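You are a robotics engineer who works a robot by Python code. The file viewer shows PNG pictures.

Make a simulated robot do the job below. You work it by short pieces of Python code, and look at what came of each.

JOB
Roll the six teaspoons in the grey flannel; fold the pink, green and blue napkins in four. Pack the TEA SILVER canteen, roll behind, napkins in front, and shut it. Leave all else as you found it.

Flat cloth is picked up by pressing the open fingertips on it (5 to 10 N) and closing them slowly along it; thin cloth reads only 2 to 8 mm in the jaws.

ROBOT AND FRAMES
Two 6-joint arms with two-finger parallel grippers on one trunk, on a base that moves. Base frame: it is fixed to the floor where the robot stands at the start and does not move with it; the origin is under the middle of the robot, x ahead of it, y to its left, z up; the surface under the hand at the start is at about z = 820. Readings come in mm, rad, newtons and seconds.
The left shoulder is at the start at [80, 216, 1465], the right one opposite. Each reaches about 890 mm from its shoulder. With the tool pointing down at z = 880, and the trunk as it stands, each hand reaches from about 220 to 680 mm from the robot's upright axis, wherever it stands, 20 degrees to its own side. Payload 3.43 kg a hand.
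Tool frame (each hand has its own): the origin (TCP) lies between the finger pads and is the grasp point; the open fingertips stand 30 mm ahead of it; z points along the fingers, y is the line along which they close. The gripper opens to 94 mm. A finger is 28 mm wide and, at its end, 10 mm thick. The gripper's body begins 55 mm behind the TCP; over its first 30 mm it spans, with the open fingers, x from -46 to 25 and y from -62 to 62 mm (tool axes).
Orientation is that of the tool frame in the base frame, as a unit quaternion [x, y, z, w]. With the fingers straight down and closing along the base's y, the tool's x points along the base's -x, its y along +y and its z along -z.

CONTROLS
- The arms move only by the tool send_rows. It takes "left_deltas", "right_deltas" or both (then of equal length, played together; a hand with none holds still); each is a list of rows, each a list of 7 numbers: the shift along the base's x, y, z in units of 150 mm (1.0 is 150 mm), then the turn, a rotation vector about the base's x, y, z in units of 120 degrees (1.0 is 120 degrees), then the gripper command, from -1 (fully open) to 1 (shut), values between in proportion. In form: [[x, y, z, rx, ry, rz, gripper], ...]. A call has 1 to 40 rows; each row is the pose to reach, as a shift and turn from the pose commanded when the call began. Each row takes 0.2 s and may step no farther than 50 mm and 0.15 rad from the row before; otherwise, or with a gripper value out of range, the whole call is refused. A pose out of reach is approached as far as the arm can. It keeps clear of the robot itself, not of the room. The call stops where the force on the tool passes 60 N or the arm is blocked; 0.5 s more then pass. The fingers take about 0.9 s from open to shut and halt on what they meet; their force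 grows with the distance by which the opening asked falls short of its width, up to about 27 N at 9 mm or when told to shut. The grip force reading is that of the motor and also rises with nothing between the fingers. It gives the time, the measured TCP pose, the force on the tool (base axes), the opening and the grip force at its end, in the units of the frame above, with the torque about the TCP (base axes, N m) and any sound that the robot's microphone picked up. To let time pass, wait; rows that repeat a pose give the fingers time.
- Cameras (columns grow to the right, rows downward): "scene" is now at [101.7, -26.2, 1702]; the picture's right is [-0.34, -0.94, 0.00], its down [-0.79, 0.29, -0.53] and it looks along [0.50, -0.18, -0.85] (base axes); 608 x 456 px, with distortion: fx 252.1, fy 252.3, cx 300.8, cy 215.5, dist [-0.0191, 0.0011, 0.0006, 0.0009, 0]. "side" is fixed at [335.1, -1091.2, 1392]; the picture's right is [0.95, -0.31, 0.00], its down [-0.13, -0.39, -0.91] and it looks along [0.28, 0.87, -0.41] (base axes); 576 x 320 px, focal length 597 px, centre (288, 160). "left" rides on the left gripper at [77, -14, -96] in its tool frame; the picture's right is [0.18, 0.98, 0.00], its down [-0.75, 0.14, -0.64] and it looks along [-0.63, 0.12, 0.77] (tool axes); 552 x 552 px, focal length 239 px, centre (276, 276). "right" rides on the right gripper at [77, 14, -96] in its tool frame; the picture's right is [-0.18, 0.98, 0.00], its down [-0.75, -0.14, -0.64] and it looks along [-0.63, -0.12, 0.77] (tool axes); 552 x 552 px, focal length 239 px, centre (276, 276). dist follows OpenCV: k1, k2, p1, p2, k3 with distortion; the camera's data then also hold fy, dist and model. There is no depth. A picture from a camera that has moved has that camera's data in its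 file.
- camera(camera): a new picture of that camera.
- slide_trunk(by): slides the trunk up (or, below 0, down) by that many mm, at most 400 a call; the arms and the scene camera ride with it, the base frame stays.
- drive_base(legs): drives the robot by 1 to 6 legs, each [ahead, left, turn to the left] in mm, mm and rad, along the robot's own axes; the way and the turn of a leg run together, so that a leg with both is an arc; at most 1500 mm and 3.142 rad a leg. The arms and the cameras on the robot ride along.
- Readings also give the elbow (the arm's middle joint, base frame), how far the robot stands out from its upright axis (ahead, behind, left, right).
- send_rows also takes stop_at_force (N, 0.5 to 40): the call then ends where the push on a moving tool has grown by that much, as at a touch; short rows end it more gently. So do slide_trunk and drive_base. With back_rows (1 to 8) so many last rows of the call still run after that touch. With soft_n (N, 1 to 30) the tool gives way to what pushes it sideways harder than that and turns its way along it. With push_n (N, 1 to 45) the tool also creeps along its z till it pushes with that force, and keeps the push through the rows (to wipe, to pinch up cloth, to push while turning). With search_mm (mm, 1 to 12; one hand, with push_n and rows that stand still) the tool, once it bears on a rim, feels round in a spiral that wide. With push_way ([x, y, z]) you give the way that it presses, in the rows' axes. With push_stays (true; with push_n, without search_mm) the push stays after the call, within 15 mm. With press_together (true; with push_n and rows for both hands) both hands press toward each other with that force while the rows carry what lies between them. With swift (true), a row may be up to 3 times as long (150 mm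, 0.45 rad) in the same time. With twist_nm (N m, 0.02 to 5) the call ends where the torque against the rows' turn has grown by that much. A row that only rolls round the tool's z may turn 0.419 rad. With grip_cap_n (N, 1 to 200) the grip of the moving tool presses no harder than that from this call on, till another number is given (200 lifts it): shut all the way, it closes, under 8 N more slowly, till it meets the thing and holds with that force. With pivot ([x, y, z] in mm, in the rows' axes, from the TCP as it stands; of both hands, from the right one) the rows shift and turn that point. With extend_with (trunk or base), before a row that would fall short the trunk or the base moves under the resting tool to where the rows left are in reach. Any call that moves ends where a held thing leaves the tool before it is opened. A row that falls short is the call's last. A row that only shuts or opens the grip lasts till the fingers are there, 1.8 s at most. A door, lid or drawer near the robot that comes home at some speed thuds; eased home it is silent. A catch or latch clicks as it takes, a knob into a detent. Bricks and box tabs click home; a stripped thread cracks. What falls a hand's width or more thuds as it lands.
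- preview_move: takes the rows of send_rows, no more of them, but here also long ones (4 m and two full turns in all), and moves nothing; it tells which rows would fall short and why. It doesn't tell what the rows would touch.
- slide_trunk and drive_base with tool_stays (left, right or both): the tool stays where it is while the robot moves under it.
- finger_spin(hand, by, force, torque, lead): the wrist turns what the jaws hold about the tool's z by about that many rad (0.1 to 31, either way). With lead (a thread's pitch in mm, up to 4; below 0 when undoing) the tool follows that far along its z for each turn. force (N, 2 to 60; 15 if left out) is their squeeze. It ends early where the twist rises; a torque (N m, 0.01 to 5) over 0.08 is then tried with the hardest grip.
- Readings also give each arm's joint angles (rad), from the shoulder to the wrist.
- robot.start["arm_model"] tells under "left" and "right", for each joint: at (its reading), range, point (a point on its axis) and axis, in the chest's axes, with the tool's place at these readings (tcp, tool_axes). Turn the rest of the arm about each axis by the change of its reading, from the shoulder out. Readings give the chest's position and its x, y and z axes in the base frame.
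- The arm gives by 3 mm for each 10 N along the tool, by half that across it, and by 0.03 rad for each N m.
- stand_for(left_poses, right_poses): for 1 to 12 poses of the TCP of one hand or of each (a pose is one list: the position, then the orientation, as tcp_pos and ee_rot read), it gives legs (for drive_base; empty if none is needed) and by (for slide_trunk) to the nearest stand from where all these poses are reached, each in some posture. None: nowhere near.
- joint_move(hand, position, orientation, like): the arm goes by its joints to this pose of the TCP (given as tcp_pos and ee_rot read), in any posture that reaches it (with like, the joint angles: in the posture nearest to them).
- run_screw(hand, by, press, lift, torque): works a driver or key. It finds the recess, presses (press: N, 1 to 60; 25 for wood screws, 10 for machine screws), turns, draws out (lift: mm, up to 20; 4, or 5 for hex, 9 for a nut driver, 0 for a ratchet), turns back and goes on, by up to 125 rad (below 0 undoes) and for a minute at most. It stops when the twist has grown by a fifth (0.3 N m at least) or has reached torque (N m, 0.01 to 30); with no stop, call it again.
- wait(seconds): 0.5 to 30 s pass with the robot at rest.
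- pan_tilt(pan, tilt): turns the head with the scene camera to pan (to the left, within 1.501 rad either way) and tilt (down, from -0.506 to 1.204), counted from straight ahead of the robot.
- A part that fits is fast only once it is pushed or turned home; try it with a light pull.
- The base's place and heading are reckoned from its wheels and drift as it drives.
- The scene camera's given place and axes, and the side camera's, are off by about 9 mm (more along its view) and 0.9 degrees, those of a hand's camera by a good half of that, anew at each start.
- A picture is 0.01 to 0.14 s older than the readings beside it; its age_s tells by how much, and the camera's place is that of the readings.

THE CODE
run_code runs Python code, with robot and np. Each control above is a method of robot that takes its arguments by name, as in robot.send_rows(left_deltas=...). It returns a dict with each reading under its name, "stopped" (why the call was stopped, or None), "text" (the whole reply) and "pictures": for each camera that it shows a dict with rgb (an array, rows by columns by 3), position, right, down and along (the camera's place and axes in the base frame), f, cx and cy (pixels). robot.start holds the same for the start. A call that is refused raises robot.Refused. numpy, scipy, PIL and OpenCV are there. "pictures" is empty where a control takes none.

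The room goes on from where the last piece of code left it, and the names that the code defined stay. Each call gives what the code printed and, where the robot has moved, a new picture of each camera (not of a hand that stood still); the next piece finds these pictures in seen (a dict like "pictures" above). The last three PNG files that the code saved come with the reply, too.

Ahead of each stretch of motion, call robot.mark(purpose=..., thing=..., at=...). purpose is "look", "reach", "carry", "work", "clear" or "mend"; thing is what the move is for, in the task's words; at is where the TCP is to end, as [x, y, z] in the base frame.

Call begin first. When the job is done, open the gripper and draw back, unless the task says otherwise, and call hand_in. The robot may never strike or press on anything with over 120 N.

Request:
begin()

```text
The code runs in /workdir/runs/start0.
t: 0.0
left_tcp_pos: [629.2, 160.5, 1049.9]
left_ee_rot: [0.001, 1.0, 0.0, 0.0]
left_wrist_force: [0.0, 0.0, 0.0]
left_wrist_torque: [0.0, 0.0, 0.0]
left_width: 94.1
left_finger_force: 0.0
left_joint angles: [-0.101, 0.613, 0.0, 1.281, 0.0, -1.894, 0.099]
left_elbow: [318.0, 192.0, 1190.0]
right_tcp_pos: [411.2, -277.9, 997.1]
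right_ee_rot: [0.002, 1.0, -0.003, -0.001]
right_wrist_force: [0.0, 0.0, 0.0]
right_wrist_torque: [0.0, 0.0, 0.0]
right_width: 94.1
right_finger_force: 0.1
right_joint angles: [0.182, -0.01, 0.0, 2.018, -0.009, -2.007, -0.182]
right_elbow: [113.0, -222.0, 1102.0]
trunk travel left (down, up): [-796.0, 44.0]
robot x, y, heading: [1.9, 1.5, 0.007]
stands out: [680.0, 330.0, 300.0, 340.0]
chest position: [0.3, -0.0, 1464.5]
chest axes: [[1.0, 0.0, -0.0002], [0.0, 1.0, 0.0], [0.0002, 0.0, 1.0]]
head pan, tilt: [-0.351, 1.009]
at 0 s; pictures: scene, right, left, side
```

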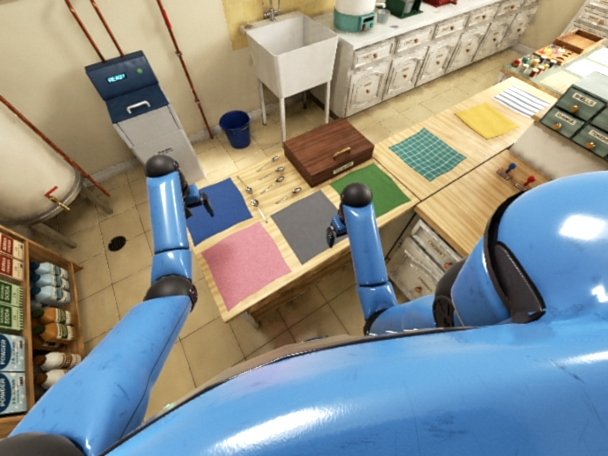

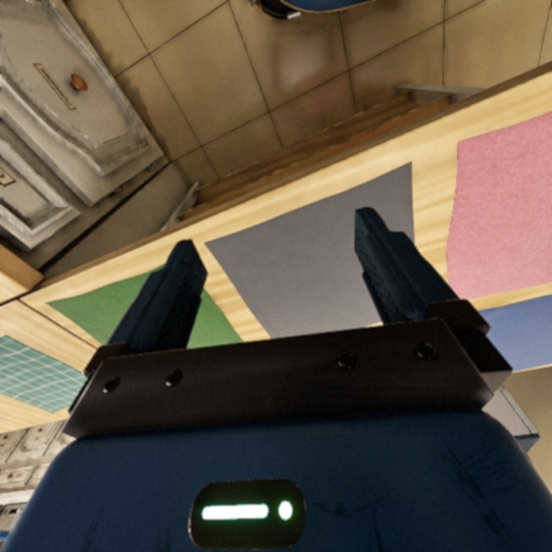

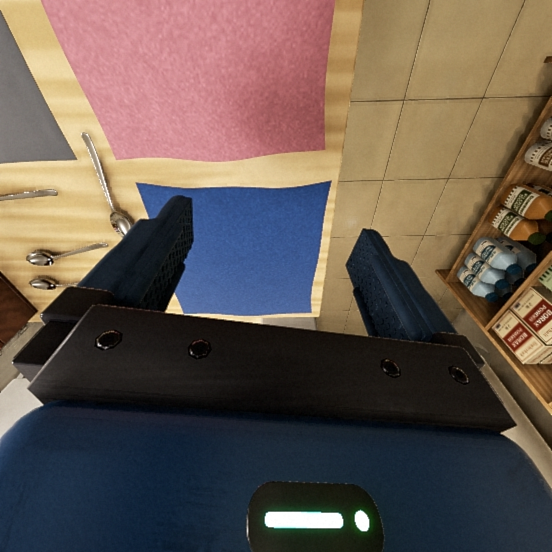

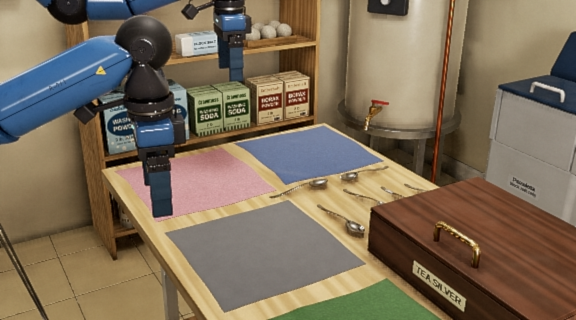

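```python
import numpy as np, cv2
from PIL import Image
S=robot.start
print(S.keys())
for k,p in S['pictures'].items():
    print(k,{kk:(vv if kk!='rgb' else vv.shape) for kk,vv in p.items()})
print(S['arm_model'])
def up(p,name,box=None,s=3):
    im=p['rgb'] if isinstance(p,dict) else p
    if box is not None:
        im=im[box[1]:box[3],box[0]:box[2]]
    im=cv2.resize(im,None,fx=s,fy=s,interpolation=cv2.INTER_CUBIC)
    Image.fromarray(im).save(name)
up(S['pictures']['scene'],'a.png',(160,90,460,330),4)
up(S['pictures']['side'],'b.png',None,2.5)
```

```text
dict_keys(['stopped', 'text', 't', 'left_tcp_pos', 'left_ee_rot', 'left_wrist_force', 'left_wrist_torque', 'left_width', 'left_finger_force', 'left_joint angles', 'left_elbow', 'right_tcp_pos', 'right_ee_rot', 'right_wrist_force', 'right_wrist_torque', 'right_width', 'right_finger_force', 'right_joint angles', 'right_elbow', 'trunk travel left (down, up)', 'robot x, y, heading', 'stands out', 'chest position', 'chest axes', 'head pan, tilt', 'pictures', 'arm_model'])
scene {'position': array([ 101.7,  -26.2, 1702. ]), 'right': array([-3.445e-01, -9.388e-01,  1.000e-04]), 'down': array([-0.7943,  0.2914, -0.533 ]), 'along': array([ 0.5004, -0.1836, -0.8461]), 'f': 252.1, 'cx': 300.8, 'cy': 215.5, 'fy': 252.3, 'dist': array([-0.0191,  0.0011,  0.0006,  0.0009,  0.    ]), 'model': 'radial', 'age_s': 0.039, 'rgb': (456, 608, 3)}
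right {'position': array([ 334.5, -263.9, 1094.1]), 'right': array([ 0.1856,  0.9826, -0.0069]), 'down': array([ 0.7549, -0.1381,  0.6412]), 'along': array([ 0.629 , -0.1242, -0.7674]), 'f': 238.8, 'cx': 276.0, 'cy': 276.0, 'age_s': 0.038, 'rgb': (552, 552, 3)}
left {'position': array([ 552.5,  146.8, 1146.2]), 'right': array([-0.1841,  0.9829,  0.0013]), 'down': array([0.7541, 0.1404, 0.6416]), 'along': array([ 0.6304,  0.119 , -0.7671]), 'f': 238.8, 'cx': 276.0, 'cy': 276.0, 'age_s': 0.024, 'rgb': (552, 552, 3)}
side {'position': array([  335.1, -1091.2,  1392. ]), 'right': array([ 0.9505, -0.3107,  0.    ]), 'down': array([-0.1275, -0.3899, -0.912 ]), 'along': array([ 0.2834,  0.8669, -0.4102]), 'f': 597.1, 'cx': 288.0, 'cy': 160.0, 'age_s': 0.042, 'rgb': (320, 576, 3)}
{'left': {'at': [-0.10036, 0.61296, 0.0, 1.2809, -0.00087, -1.89351, 0.09879], 'range': [[-1.8675, 1.8675], [-1.15192, 2.16421], [0.0, 0.0], [0.03491, 2.56563], [-2.86234, 2.86234], [-2.00713, 2.00713], [-3.00197, 3.00197]], 'point': [[79.6, 215.7, 102.1], [79.7, 215.7, 0.2], [141.9, 209.4, -88.7], [317.3, 191.7, -274.9], [424.8, 180.9, -277.7], [628.6, 160.3, -209.2], [628.6, 160.4, -279.2]], 'axis': [[-0.0002, 0.0, 1.0], [-0.1003, -0.995, 0.0], [0.0, 0.0, 0.0], [-0.1003, -0.995, 0.0], [-0.9435, 0.0951, -0.3176], [-0.1, -0.995, -0.0008], [-0.0005, -0.0008, 1.0]], 'slides': [False, False, False, False, False, False, False], 'tcp': [628.7, 160.5, -414.2], 'tool_axes': [[-1.0, 0.0014, -0.0005], [0.0014, 1.0, 0.0008], [0.0005, 0.0008, -1.0]]}, 'right': {'at': [0.18151, -0.01047, 0.0, 2.0169, -0.00803, -2.00643, -0.18186], 'range': [[-1.8675, 1.8675], [-1.15192, 2.16421], [0.0, 0.0], [0.03491, 2.56563], [-2.86234, 2.86234], [-2.00713, 2.00713], [-3.00197, 3.00197]], 'point': [[79.6, -215.6, 102.1], [79.7,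 -215.6, 0.2], [78.6, -215.4, -108.5], [112.4, -221.6, -362.6], [218.4, -241.0, -353.2], [410.9, -276.4, -262.0], [410.8, -276.9, -332.0]], 'axis': [[0.0002, 0.0, -1.0], [-0.1805, -0.9836, 0.0], [0.0, 0.0, 0.0], [-0.1805, -0.9836, 0.0], [0.8916, -0.1636, 0.4222], [-0.1838, -0.9829, 0.0072], [-0.0011, -0.0072, -1.0]], 'slides': [False, False, False, False, False, False, False], 'tcp': [410.7, -277.8, -467.0], 'tool_axes': [[-1.0, 0.003, 0.001], [0.003, 1.0, -0.0072], [-0.0011, -0.0072, -1.0]]}}
at 0 s; pictures: a.png, b.png
```

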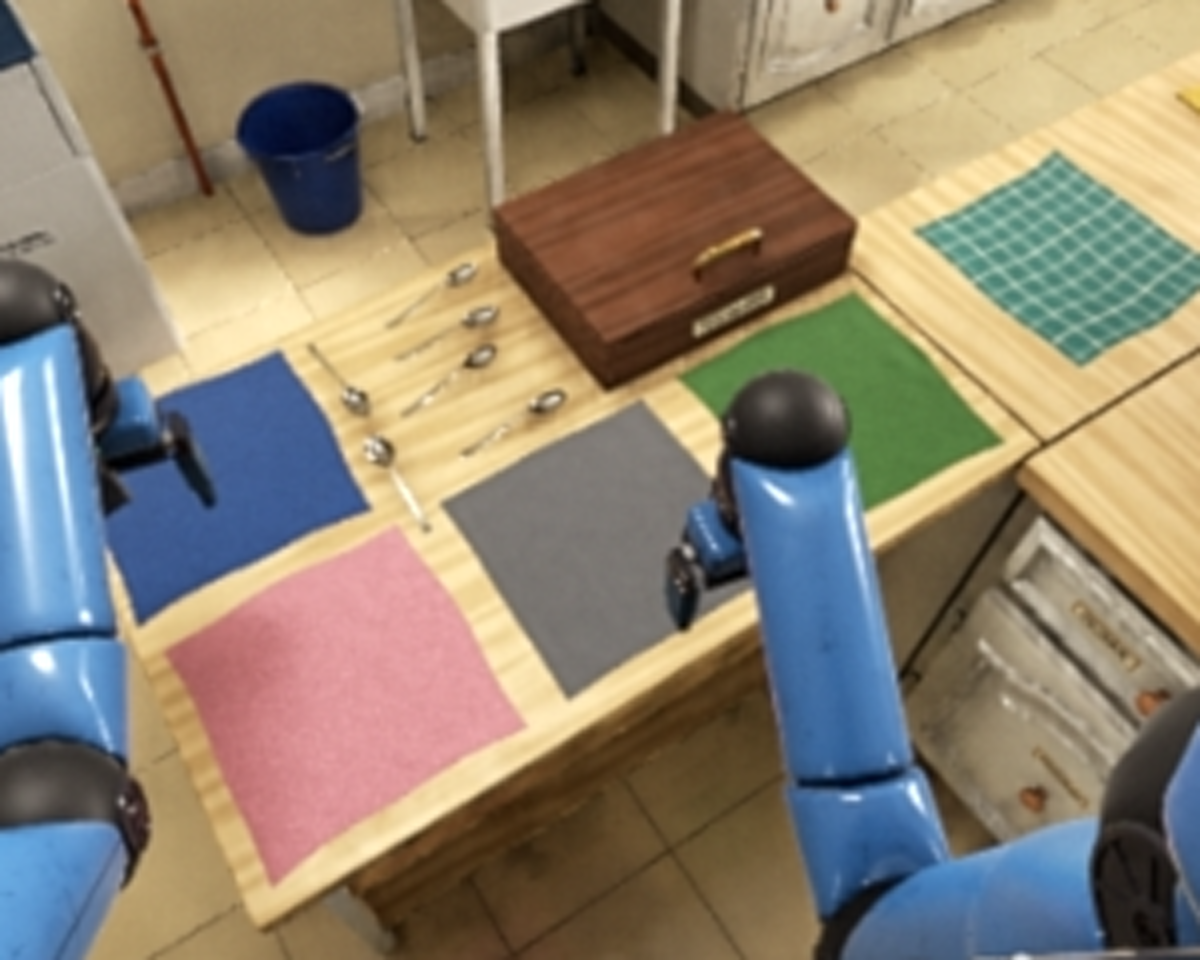

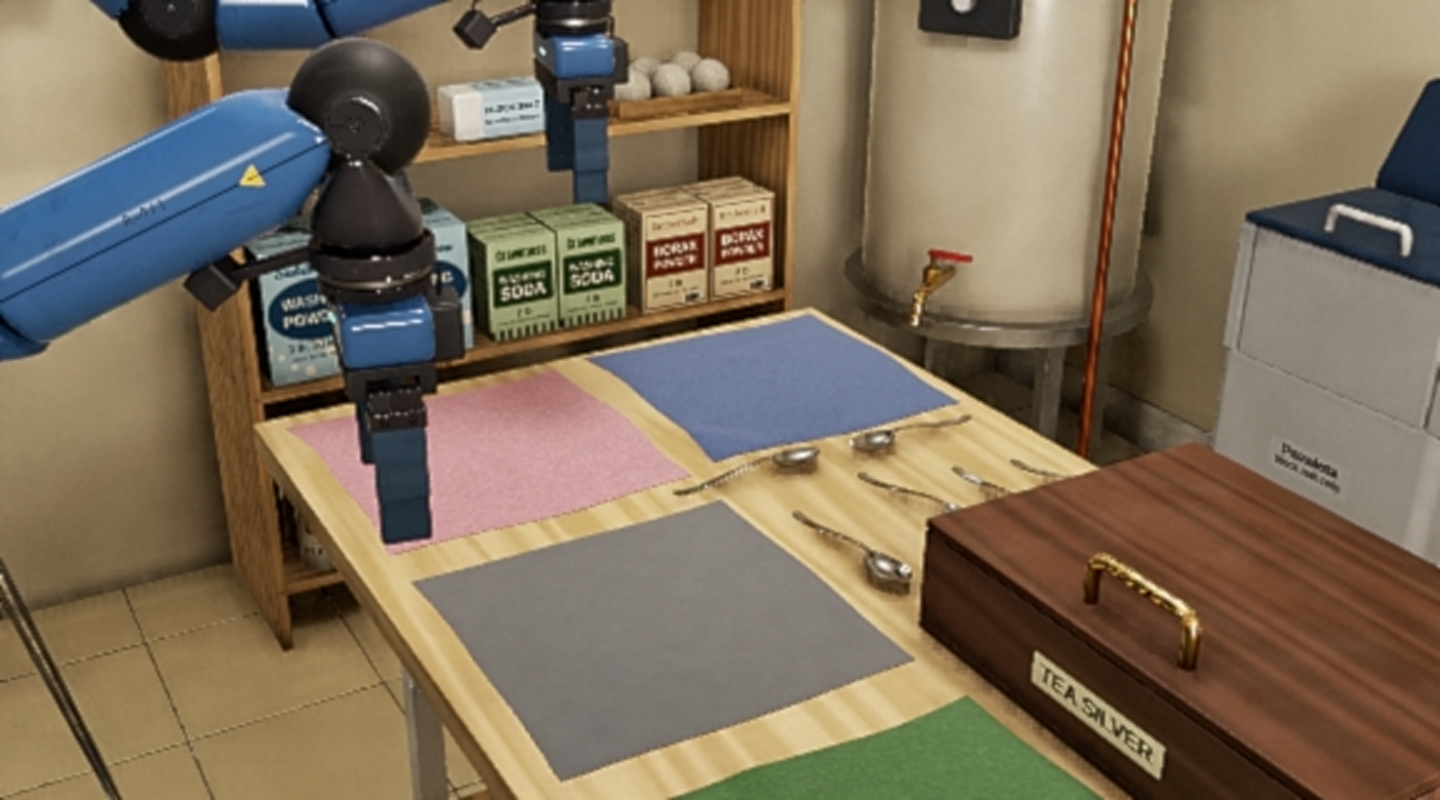

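```python
def proj(p,P):
    P=np.asarray(P,float); d=P-p['position']
    z=d@p['along']; x=(d@p['right'])/z; y=(d@p['down'])/z
    if 'dist' in p:
        k1,k2,p1,p2,k3=p['dist']; r2=x*x+y*y
        k=1+k1*r2+k2*r2**2+k3*r2**3
        x,y=x*k+2*p1*x*y+p2*(r2+2*x*x), y*k+p1*(r2+2*y*y)+2*p2*x*y
    u=p['f']*x+p['cx']; v=p.get('fy',p['f'])*y+p['cy']
    u=np.where(z>0,u,-1e4)
    return np.stack([u,v],-1)
def ray(p,u,v):
    x=(u-p['cx'])/p['f']; y=(v-p['cy'])/p.get('fy',p['f'])
    if 'dist' in p:
        K=np.eye(3)
        x,y=cv2.undistortPoints(np.array([[[x,y]]],float),K,np.array(p['dist'],float))[0,0]
    d=p['along']+x*p['right']+y*p['down']
    return d/np.linalg.norm(d)
def onz(p,u,v,z=820):
    d=ray(p,u,v); return p['position']+d*(z-p['position'][2])/d[2]
def tri(obs):
    A=np.zeros((3,3));b=np.zeros(3)
    for p,u,v in obs:
        d=ray(p,u,v);M=np.eye(3)-np.outer(d,d);A+=M;b+=M@p['position']
    X=np.linalg.solve(A,b)
    return X,[np.round(proj(p,X)-[u,v],1) for p,u,v in obs]
def ortho(p,name=None,xr=(250,1000),yr=(-850,400),z=820,s=1.0,grid=50):
    # image: up = +x, left = +y
    xs=np.arange(xr[1],xr[0],-1/s); ys=np.arange(yr[1],yr[0],-1/s)
    X,Y=np.meshgrid(xs,ys,indexing='ij')
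    uv=proj(p,np.stack([X,Y,np.full_like(X,z)],-1)).astype(np.float32)
    im=cv2.remap(p['rgb'],uv[...,0]-0.5*0,uv[...,1]-0.5*0,cv2.INTER_CUBIC)
    raw=im.copy()
    if grid:
        ov=im.copy()
        for x in np.arange(np.ceil(xr[0]/grid)*grid,xr[1]+1,grid):
            r=int(round((xr[1]-x)*s)); cv2.line(ov,(0,r),(im.shape[1],r),(255,255,255),1)
        for y in np.arange(np.ceil(yr[0]/grid)*grid,yr[1]+1,grid):
            c=int(round((yr[1]-y)*s)); cv2.line(ov,(c,0),(c,im.shape[0]),(255,255,255),1)
        im=cv2.addWeighted(im,0.75,ov,0.25,0)
        for x in np.arange(np.ceil(xr[0]/grid)*grid,xr[1]+1,grid):
            r=int(round((xr[1]-x)*s)); cv2.putText(im,str(int(x)),(2,r-2),0,0.4,(255,0,0),1)
        for y in np.arange(np.ceil(yr[0]/grid)*grid,yr[1]+1,grid):
            c=int(round((yr[1]-y)*s)); cv2.putText(im,str(int(y)),(c+2,12),0,0.4,(255,0,0),1)
    if name: Image.fromarray(im).save(name)
    return raw if not grid else im
P0=S['pictures']
ortho(P0['scene'],'a.png',s=1.2);ortho(P0['side'],'b.png',s=1.2);ortho(P0['left'],'c.png',s=1.2);
```

```text
at 0 s; pictures: a.png, b.png, c.png
```

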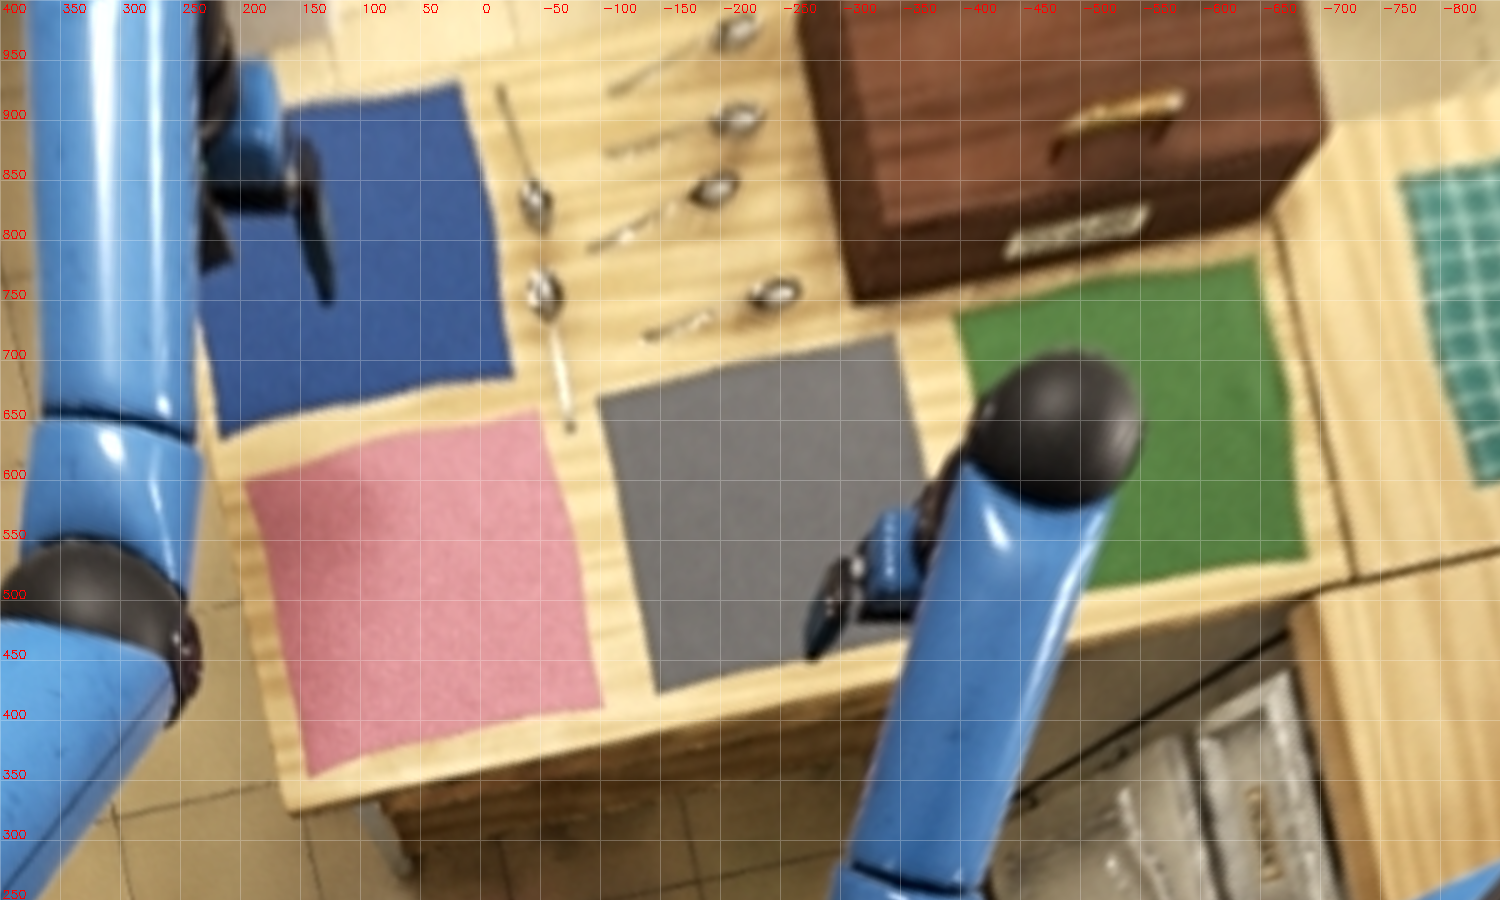

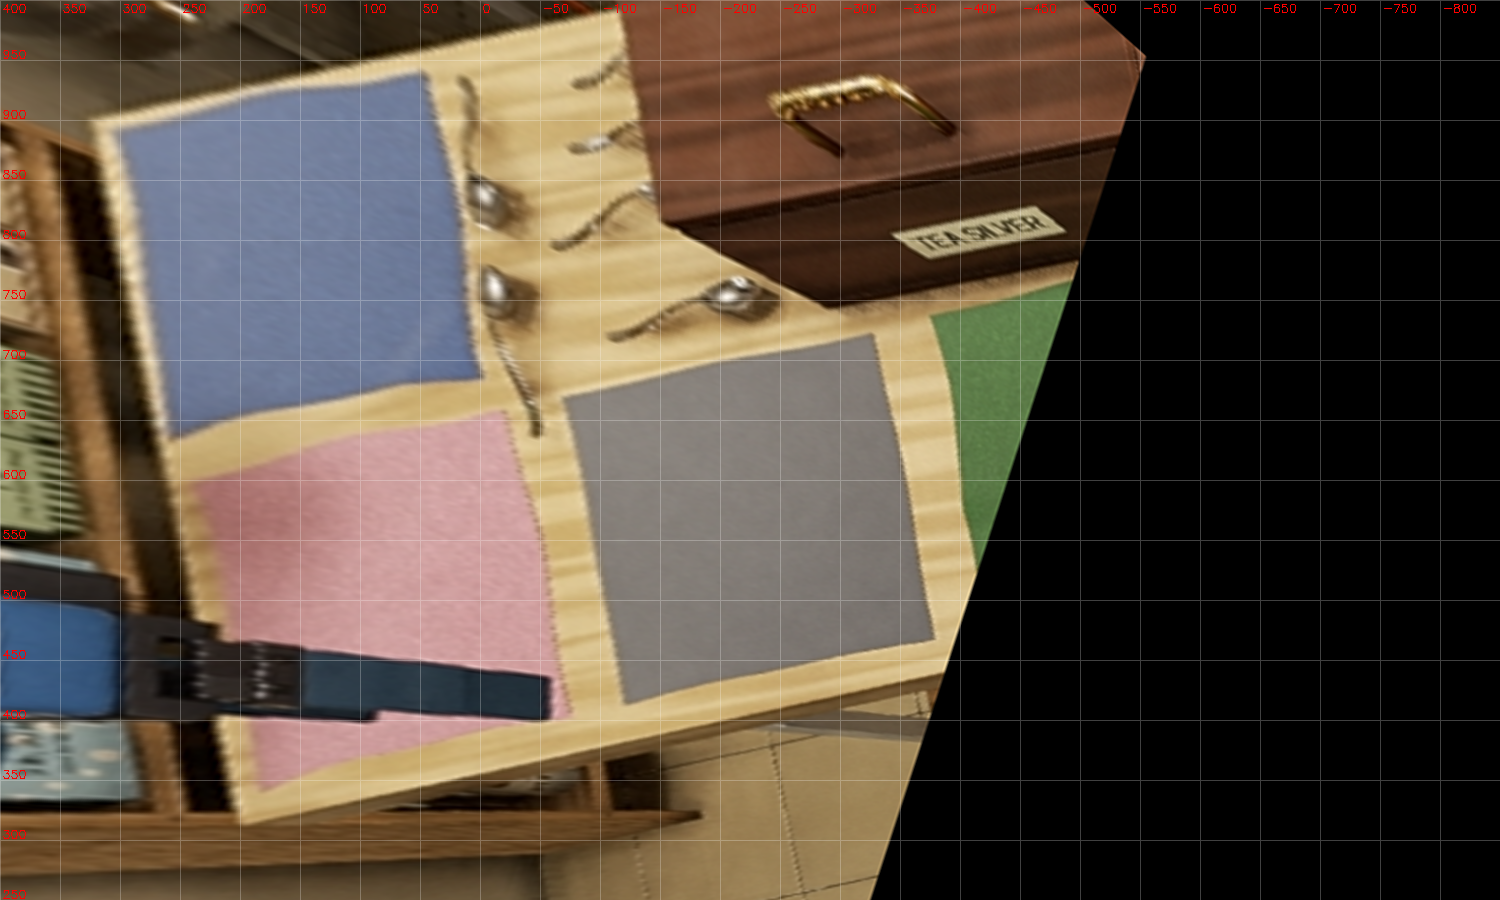

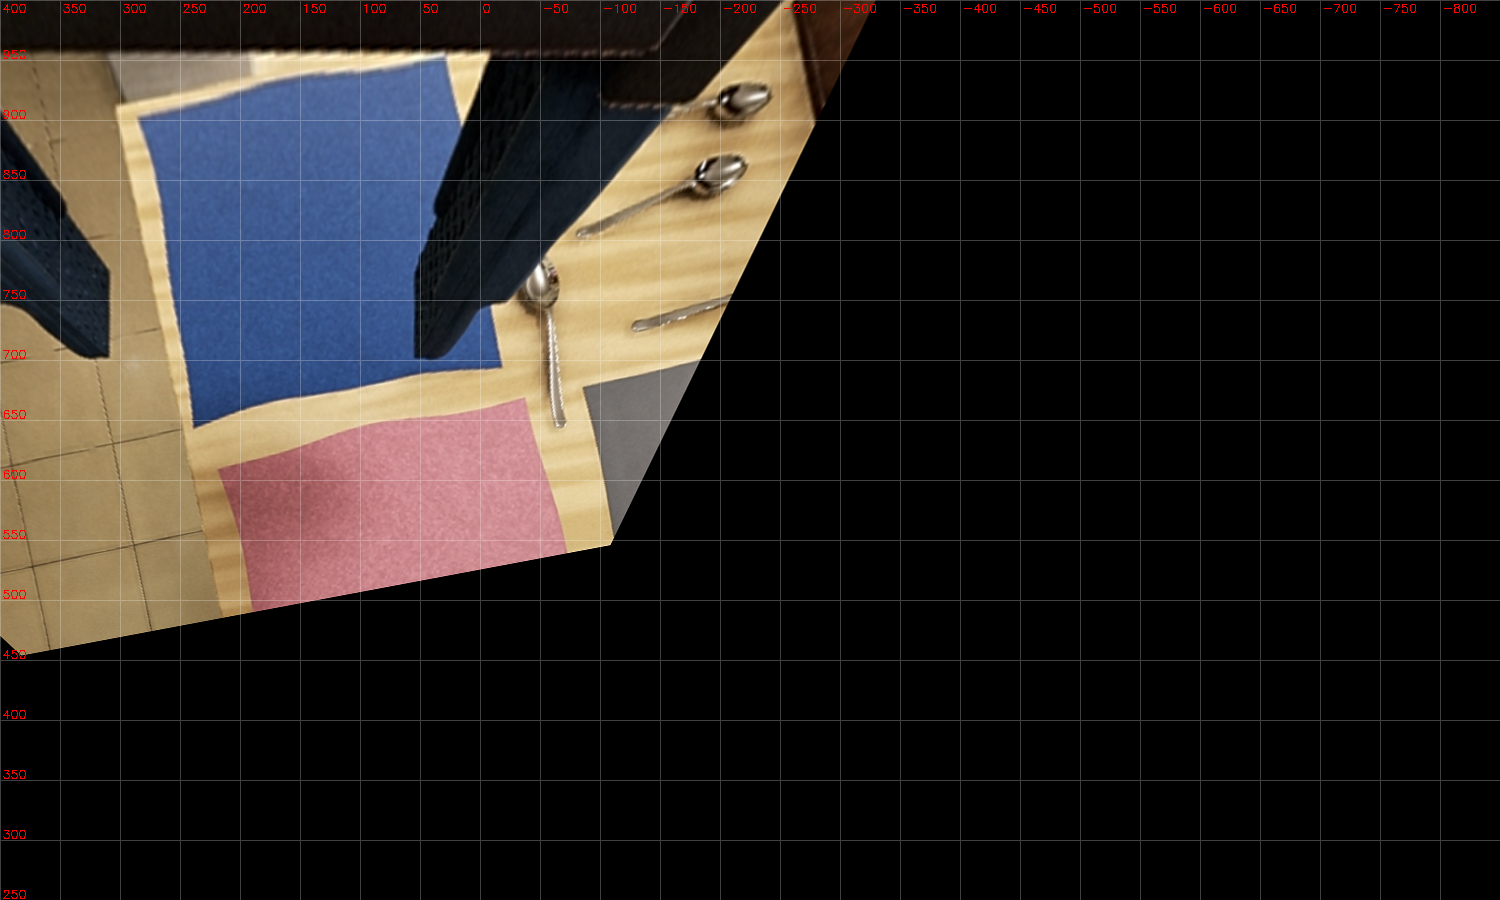

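```python
ortho(P0['right'],'a.png',xr=(-100,1100),yr=(-1000,600),z=0,s=0.8,grid=100)
ortho(P0['scene'],'b.png',xr=(-100,2000),yr=(-1400,1400),z=0,s=0.5,grid=100)
up(P0['right'],'c.png',(0,0,552,360),2.6)
```

```text
at 0 s; pictures: a.png, b.png, c.png
```

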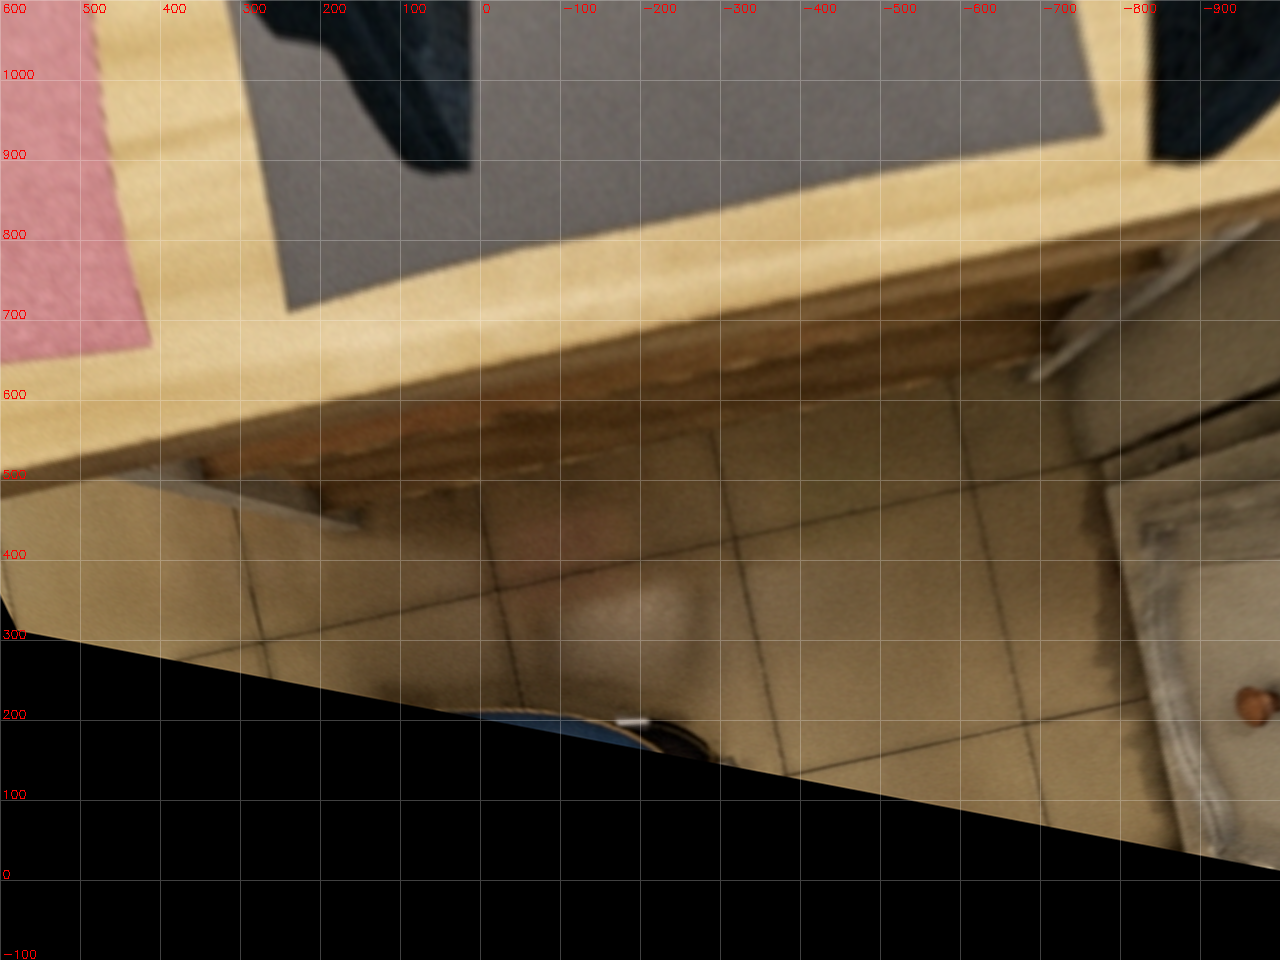

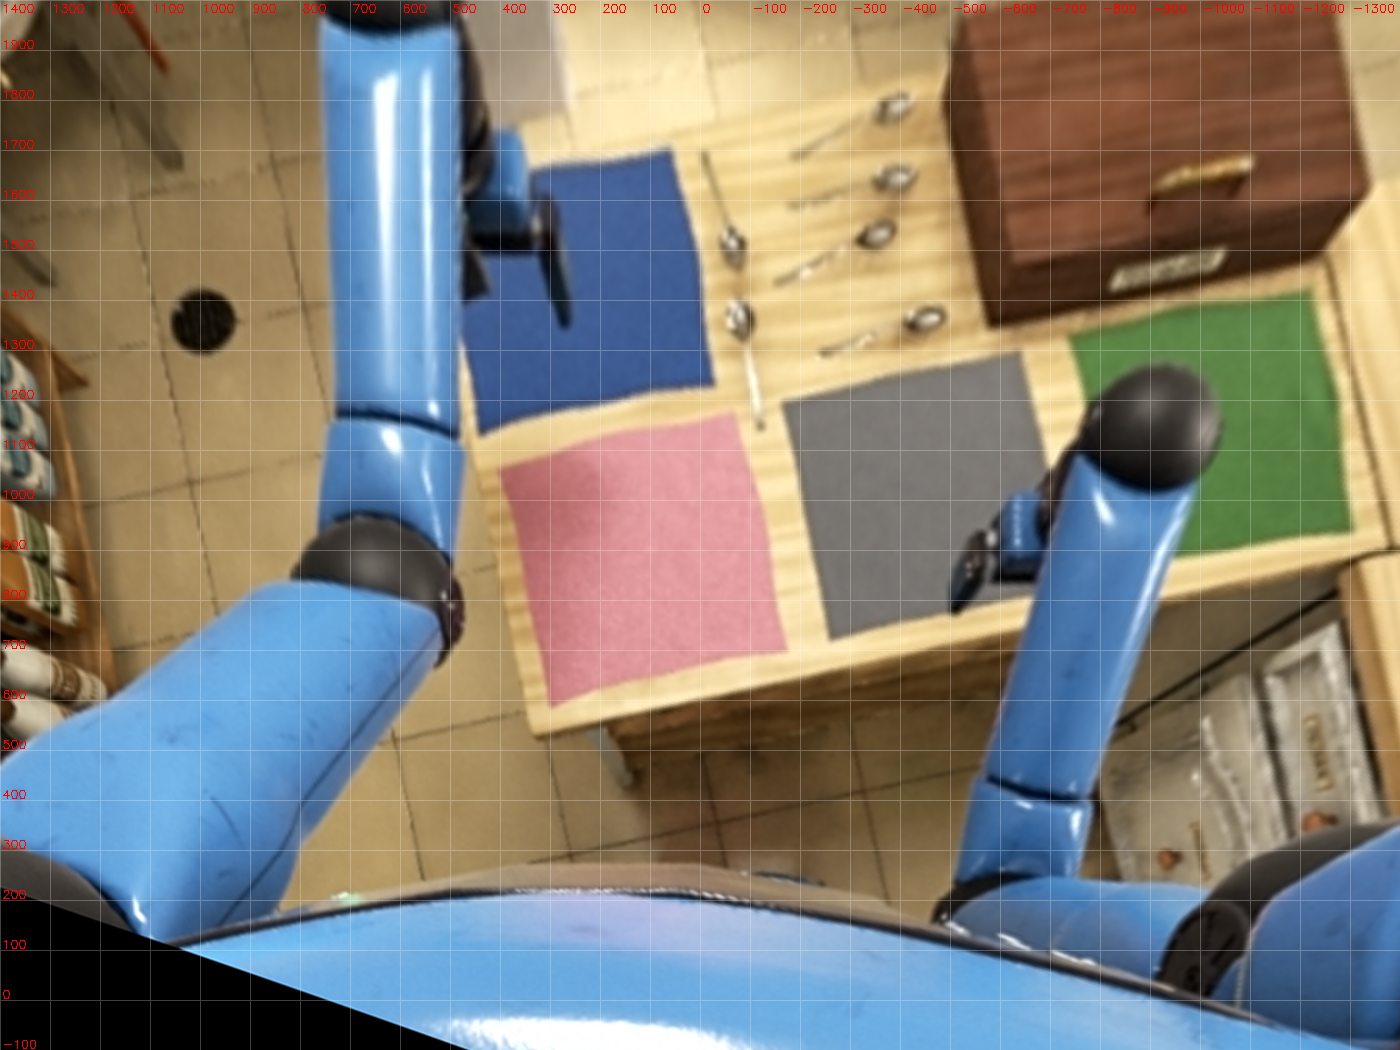

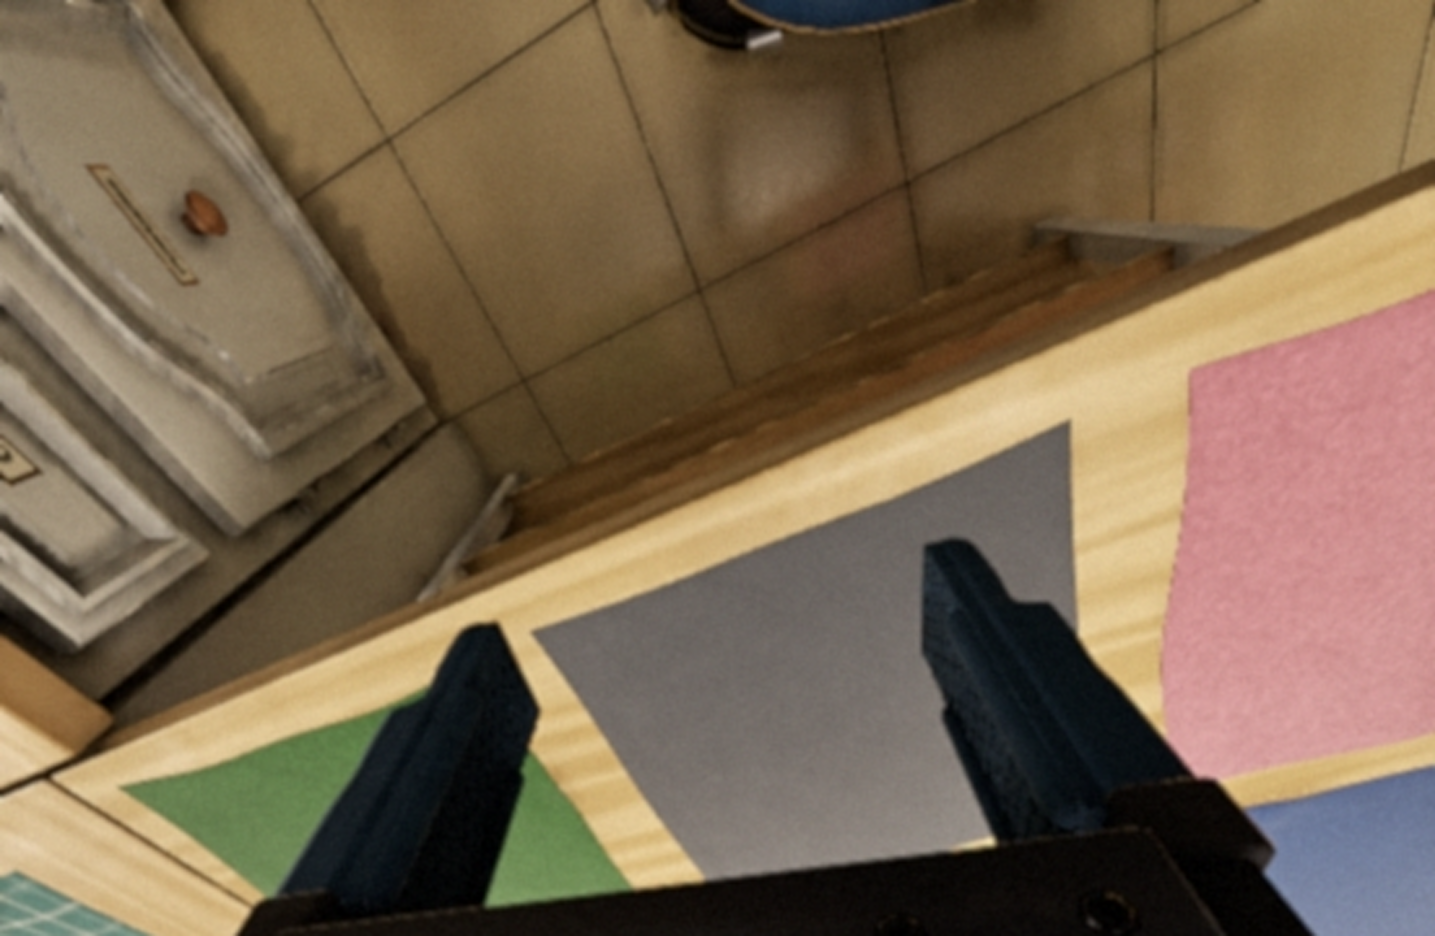

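```python
from scipy.spatial.transform import Rotation as Rot
from scipy.optimize import least_squares
def o2p(p,c,r,s=1.2,x1=1000,y1=400,z=820):
    return proj(p,[x1-r/s,y1-c/s,z])+0.5
obs0=[]
for cam,d in {'scene':dict(pFL=(306,779),pFR=(604,707),pBR=(538,408),pBL=(244,483),fFL=(656,695),fBL=(596,399),fBR=(894,334),bFL=(221,439),bFR=(515,378),bBR=(459,80),gBL=(953,314),gBR=(1256,257),gFR=(1308,556),tFL=(290,813),cFL=(853,305),tFR=(1354,580)),
 'side':dict(pFL=(259,792),pFR=(573,716),pBR=(505,409),pBL=(192,482),fFL=(624,704),fFR=(936,638),fBR=(875,333),fBL=(563,398),bFL=(170,442),bFR=(483,377),bBR=(427,71),bBL=(110,129),gBL=(931,317),tFL=(241,824),tBL=(90,120),cFL=(826,308)),
 'left':dict(pBL=(218,469),pBR=(525,398),fBL=(583,388),bFL=(193,429),bFR=(502,367),bBR=(445,57),bBL=(138,118),tBL=(117,105))}.items():
    for k,(c,r) in d.items(): obs0.append((cam,P0[cam],k,o2p(P0[cam],c,r)))
for k,(u,v) in dict(fFL=(1071,420),fFR=(532,631),pFR=(1190,370),gFR=(120,787),tFR=(50,776)).items():
    obs0.append(('right',P0['right'],k,np.array([u,v])/2.6))
def corr(p,c):
    R=np.stack([p['right'],p['down'],p['along']],1)
    U,_,Vt=np.linalg.svd(R);R=U@Vt
    R2=R@Rot.from_rotvec(c[3:6]).as_matrix()
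    q=dict(p);q['position']=p['position']+R@c[:3];q['right'],q['down'],q['along']=R2.T
    return q
cams=['scene','side','left','right']
def bundle(obs,zprior=(820,10),extra=None):
    names=sorted({o[2] for o in obs})
    X0=[]
    for n in names:
        o=[o for o in obs if o[2]==n][0]; X0.append(onz(o[1],*o[3],z=zprior[0]))
    X0=np.array(X0)
    def res(v):
        C=v[:24].reshape(4,6);z=v[24];X=v[25:].reshape(-1,3)
        r=[]
        for cam,p,k,uv in obs:
            r+=list((proj(corr(p,C[cams.index(cam)]),X[names.index(k)])-uv)/0.6)
        for i,c in enumerate(cams):
            sp,sr=((6,0.009) if i<2 else (3,0.005))
            r+=list(C[i,:3]/np.array([sp,sp,sp*(2 if i<2 else 1.5)]))+list(C[i,3:]/sr)
        for n,x in zip(names,X):
            if not n.startswith('_'): r.append((x[2]-z-(0 if n[0] in 'tc' else 1.5))/0.5)
        r.append((z-zprior[0])/zprior[1])
        return np.array(r)
    s=least_squares(res,np.r_[np.zeros(24),zprior[0],X0.ravel()],loss='soft_l1',x_scale='jac')
    C=s.x[:24].reshape(4,6)
    return {c:C[i] for i,c in enumerate(cams)},s.x[24],dict(zip(names,s.x[25:].reshape(-1,3))),s
CAL,ZT,PT,s=bundle(obs0)
np.set_printoptions(precision=3,suppress=True,linewidth=170)
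print(ZT,s.cost);
for k in CAL:print(k,CAL[k])
for k in PT:print(k,PT[k].round(1))
for c in 'pfbg':
    ks=[c+x for x in('FL','FR','BR','BL')]
    print(c,[round(np.linalg.norm(PT[a]-PT[b]),1) for a,b in zip(ks,ks[1:]+ks[:1]) if a in PT and b in PT])
d=PT['tFR']-PT['tFL'];print(np.degrees(np.arctan2(d[0],-d[1])),np.linalg.norm(d))
d=PT['tBL']-PT['tFL'];print(np.degrees(np.arctan2(d[1],d[0])),np.linalg.norm(d))
```

```text
820.9340813735391 11.516072113225116
scene [ -3.175  -4.234 -17.147   0.002  -0.01    0.006]
side [ 3.677 -3.09   1.865 -0.004  0.007 -0.005]
left [-1.871 -0.754  2.09   0.     0.001 -0.005]
right [ 0.592 -2.234 -2.012  0.003  0.002  0.005]
bBL [899.1 283.3 822.4]
bBR [950.2  30.5 822.3]
bFL [642.5 236.2 822.4]
bFR [695.  -17.8 822.3]
cFL [ 753.1 -297.8  821.1]
fBL [677.6 -84.6 822.5]
fBR [ 731.7 -338.3  822.4]
fFL [ 425.3 -135.3  822.5]
fFR [ 478.9 -388.4  822.3]
gBL [ 744.9 -384.9  822.5]
gBR [ 793.4 -641.3  822.4]
gFR [ 538.9 -685.9  822.5]
pBL [609.4 215.7 822.4]
pBR [669.1 -36.7 822.4]
pFL [354.4 161.1 822.4]
pFR [415.2 -92.9 822.4]
tBL [909.4 301.3 821.1]
tFL [327.7 176.1 821. ]
tFR [ 523.1 -723.6  820.9]
p [np.float64(261.2), np.float64(260.1), np.float64(259.4), np.float64(260.7)]
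f [np.float64(258.7), np.float64(257.7), np.float64(259.4), np.float64(257.4)]
b [np.float64(259.4), np.float64(259.7), np.float64(257.9), np.float64(260.9)]
g [np.float64(258.4), np.float64(260.9)]
12.255167222117478 920.7021444036197
12.143276516253021 595.0448155802457
at 0 s; pictures: none, as the robot has not moved
```

```python
class TF: pass
T=TF();T.th=np.radians(12.2);T.o=np.array([327.7,176.1,0.]);T.z=821.
def Rz(a): return Rot.from_rotvec([0,0,a]).as_matrix()
def t2w(P):  # table (A,B,h above table) -> base frame
    P=np.asarray(P,float);return P@Rz(T.th).T+T.o+[0,0,T.z]
def w2t(P):
    P=np.asarray(P,float);return (P-T.o-[0,0,T.z])@Rz(T.th)
def cal(pics,name):
    return corr(pics[name],CAL[name])
def tcam(p):
    q=dict(p);q['position']=w2t(p['position'])
    for k in('right','down','along'): q[k]=p[k]@Rz(T.th)
    return q
SIDE=tcam(cal(P0,'side'))
def C(name,pics=None):
    pics=seen if pics is None else pics
    if name=='side':
        q=dict(SIDE);q['rgb']=pics['side']['rgb'];return q
    return tcam(cal(pics,name))
def ortho(p,name=None,xr=(-50,650),yr=(-960,40),z=0,s=1.4,grid=50,marks=()):
    xs=xr[1]-(np.arange(int((xr[1]-xr[0])*s))+.5)/s; ys=yr[1]-(np.arange(int((yr[1]-yr[0])*s))+.5)/s
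    X,Y=np.meshgrid(xs,ys,indexing='ij')
    uv=(proj(p,np.stack([X,Y,np.full_like(X,z)],-1))-0.5).astype(np.float32)
    im=cv2.remap(p['rgb'],uv[...,0],uv[...,1],cv2.INTER_CUBIC)
    if grid:
        ov=im.copy()
        gx=np.arange(np.ceil(xr[0]/grid)*grid,xr[1]+1,grid);gy=np.arange(np.ceil(yr[0]/grid)*grid,yr[1]+1,grid)
        for x in gx:
            r=int((xr[1]-x)*s); cv2.line(ov,(0,r),(im.shape[1],r),(0,255,255),1)
        for y in gy:
            c=int((yr[1]-y)*s); cv2.line(ov,(c,0),(c,im.shape[0]),(0,255,255),1)
        im=cv2.addWeighted(im,0.75,ov,0.25,0)
        for x in gx: cv2.putText(im,str(int(x)),(2,int((xr[1]-x)*s)-2),0,0.4,(255,0,0),1)
        for y in gy: cv2.putText(im,str(int(y)),(int((yr[1]-y)*s)+2,12),0,0.4,(255,0,0),1)
    for m in marks:
        cv2.drawMarker(im,(int((yr[1]-m[1])*s),int((xr[1]-m[0])*s)),(255,0,255),cv2.MARKER_CROSS,10,1)
    if name: Image.fromarray(im).save(name)
    return im
PTT={k:w2t(v) for k,v in PT.items()}
for k,v in PTT.items():print(k,v.round(1))
print('robot',w2t([0,0,821]))
kw=dict(xr=(240,620),yr=(-600,-240),z=8,s=2,grid=20)
Image.fromarray(np.hstack([ortho(C('scene',P0),**kw),ortho(C('left',P0),**kw)])).save('a.png')
# canteen corners
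sc=C('scene',P0);sd=C('side',P0)
def sp(u,v):return (sc,160+u/4,90+v/4)
def dp(u,v):return (sd,u/2.5,v/2.5)
print('top FL',tri([sp(606,345),dp(930,519)]))
print('top BL',tri([sp(494,208),dp(1196,443)]))
print('handle L foot',tri([sp(698,280),dp(1091,600)]))
print('handle R foot',tri([sp(757,254),dp(1187,666)]))
print('handle L top',tri([sp(698,262),dp(1097,560)]))
print('handle R top',tri([sp(757,233),dp(1190,614)]))
for uv in[(858,222),(730,110)]: print(onz(*sp(*uv),z=85))
print(onz(*sp(850,268),z=0))
```

```text
bBL [581.2 -16.    1.4]
bBR [ 577.6 -273.9    1.3]
bFL [320.4  -7.8   1.4]
bFR [ 318.  -267.2    1.3]
cFL [ 315.6 -553.1    0.1]
fBL [ 286.9 -328.8    1.5]
fBR [ 286.1 -588.2    1.4]
fFL [  29.6 -325.     1.5]
fFR [  28.5 -583.7    1.3]
gBL [ 289.2 -636.5    1.5]
gBR [ 282.4 -897.4    1.4]
gFR [  24.3 -887.2    1.5]
pBL [283.7 -20.8   1.4]
pBR [ 288.7 -280.1    1.4]
pFL [ 23.  -20.3   1.4]
pFR [  28.7 -281.4    1.4]
tBL [595.   -0.5   0.1]
tFL [-0.  0. -0.]
tFR [   0.9 -920.7   -0.1]
robot [-357.513 -102.872    0.   ]
top FL (array([ 315.952, -554.903,   84.934]), [array([-0. , -0.2]), array([-0.3,  0.3])])
top BL (array([ 561.742, -560.82 ,   85.357]), [array([0. , 0.1]), array([ 0.1, -0.1])])
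handle L foot (array([ 334.929, -689.323,   89.225]), [array([0. , 0.1]), array([ 0.2, -0.2])])
handle R foot (array([ 331.896, -768.951,   89.493]), [array([-0., -0.]), array([-0.1,  0.1])])
handle L top (array([ 337.211, -687.659,  115.551]), [array([0., 0.]), array([ 0.1, -0.1])])
handle R top (array([ 333.484, -764.291,  121.177]), [array([0., 0.]), array([ 0.1, -0.1])])
[ 312.839 -902.537   85.   ]
[ 555.945 -903.192   85.   ]
[ 316.761 -919.085    0.   ]
at 0 s; pictures: a.png
```

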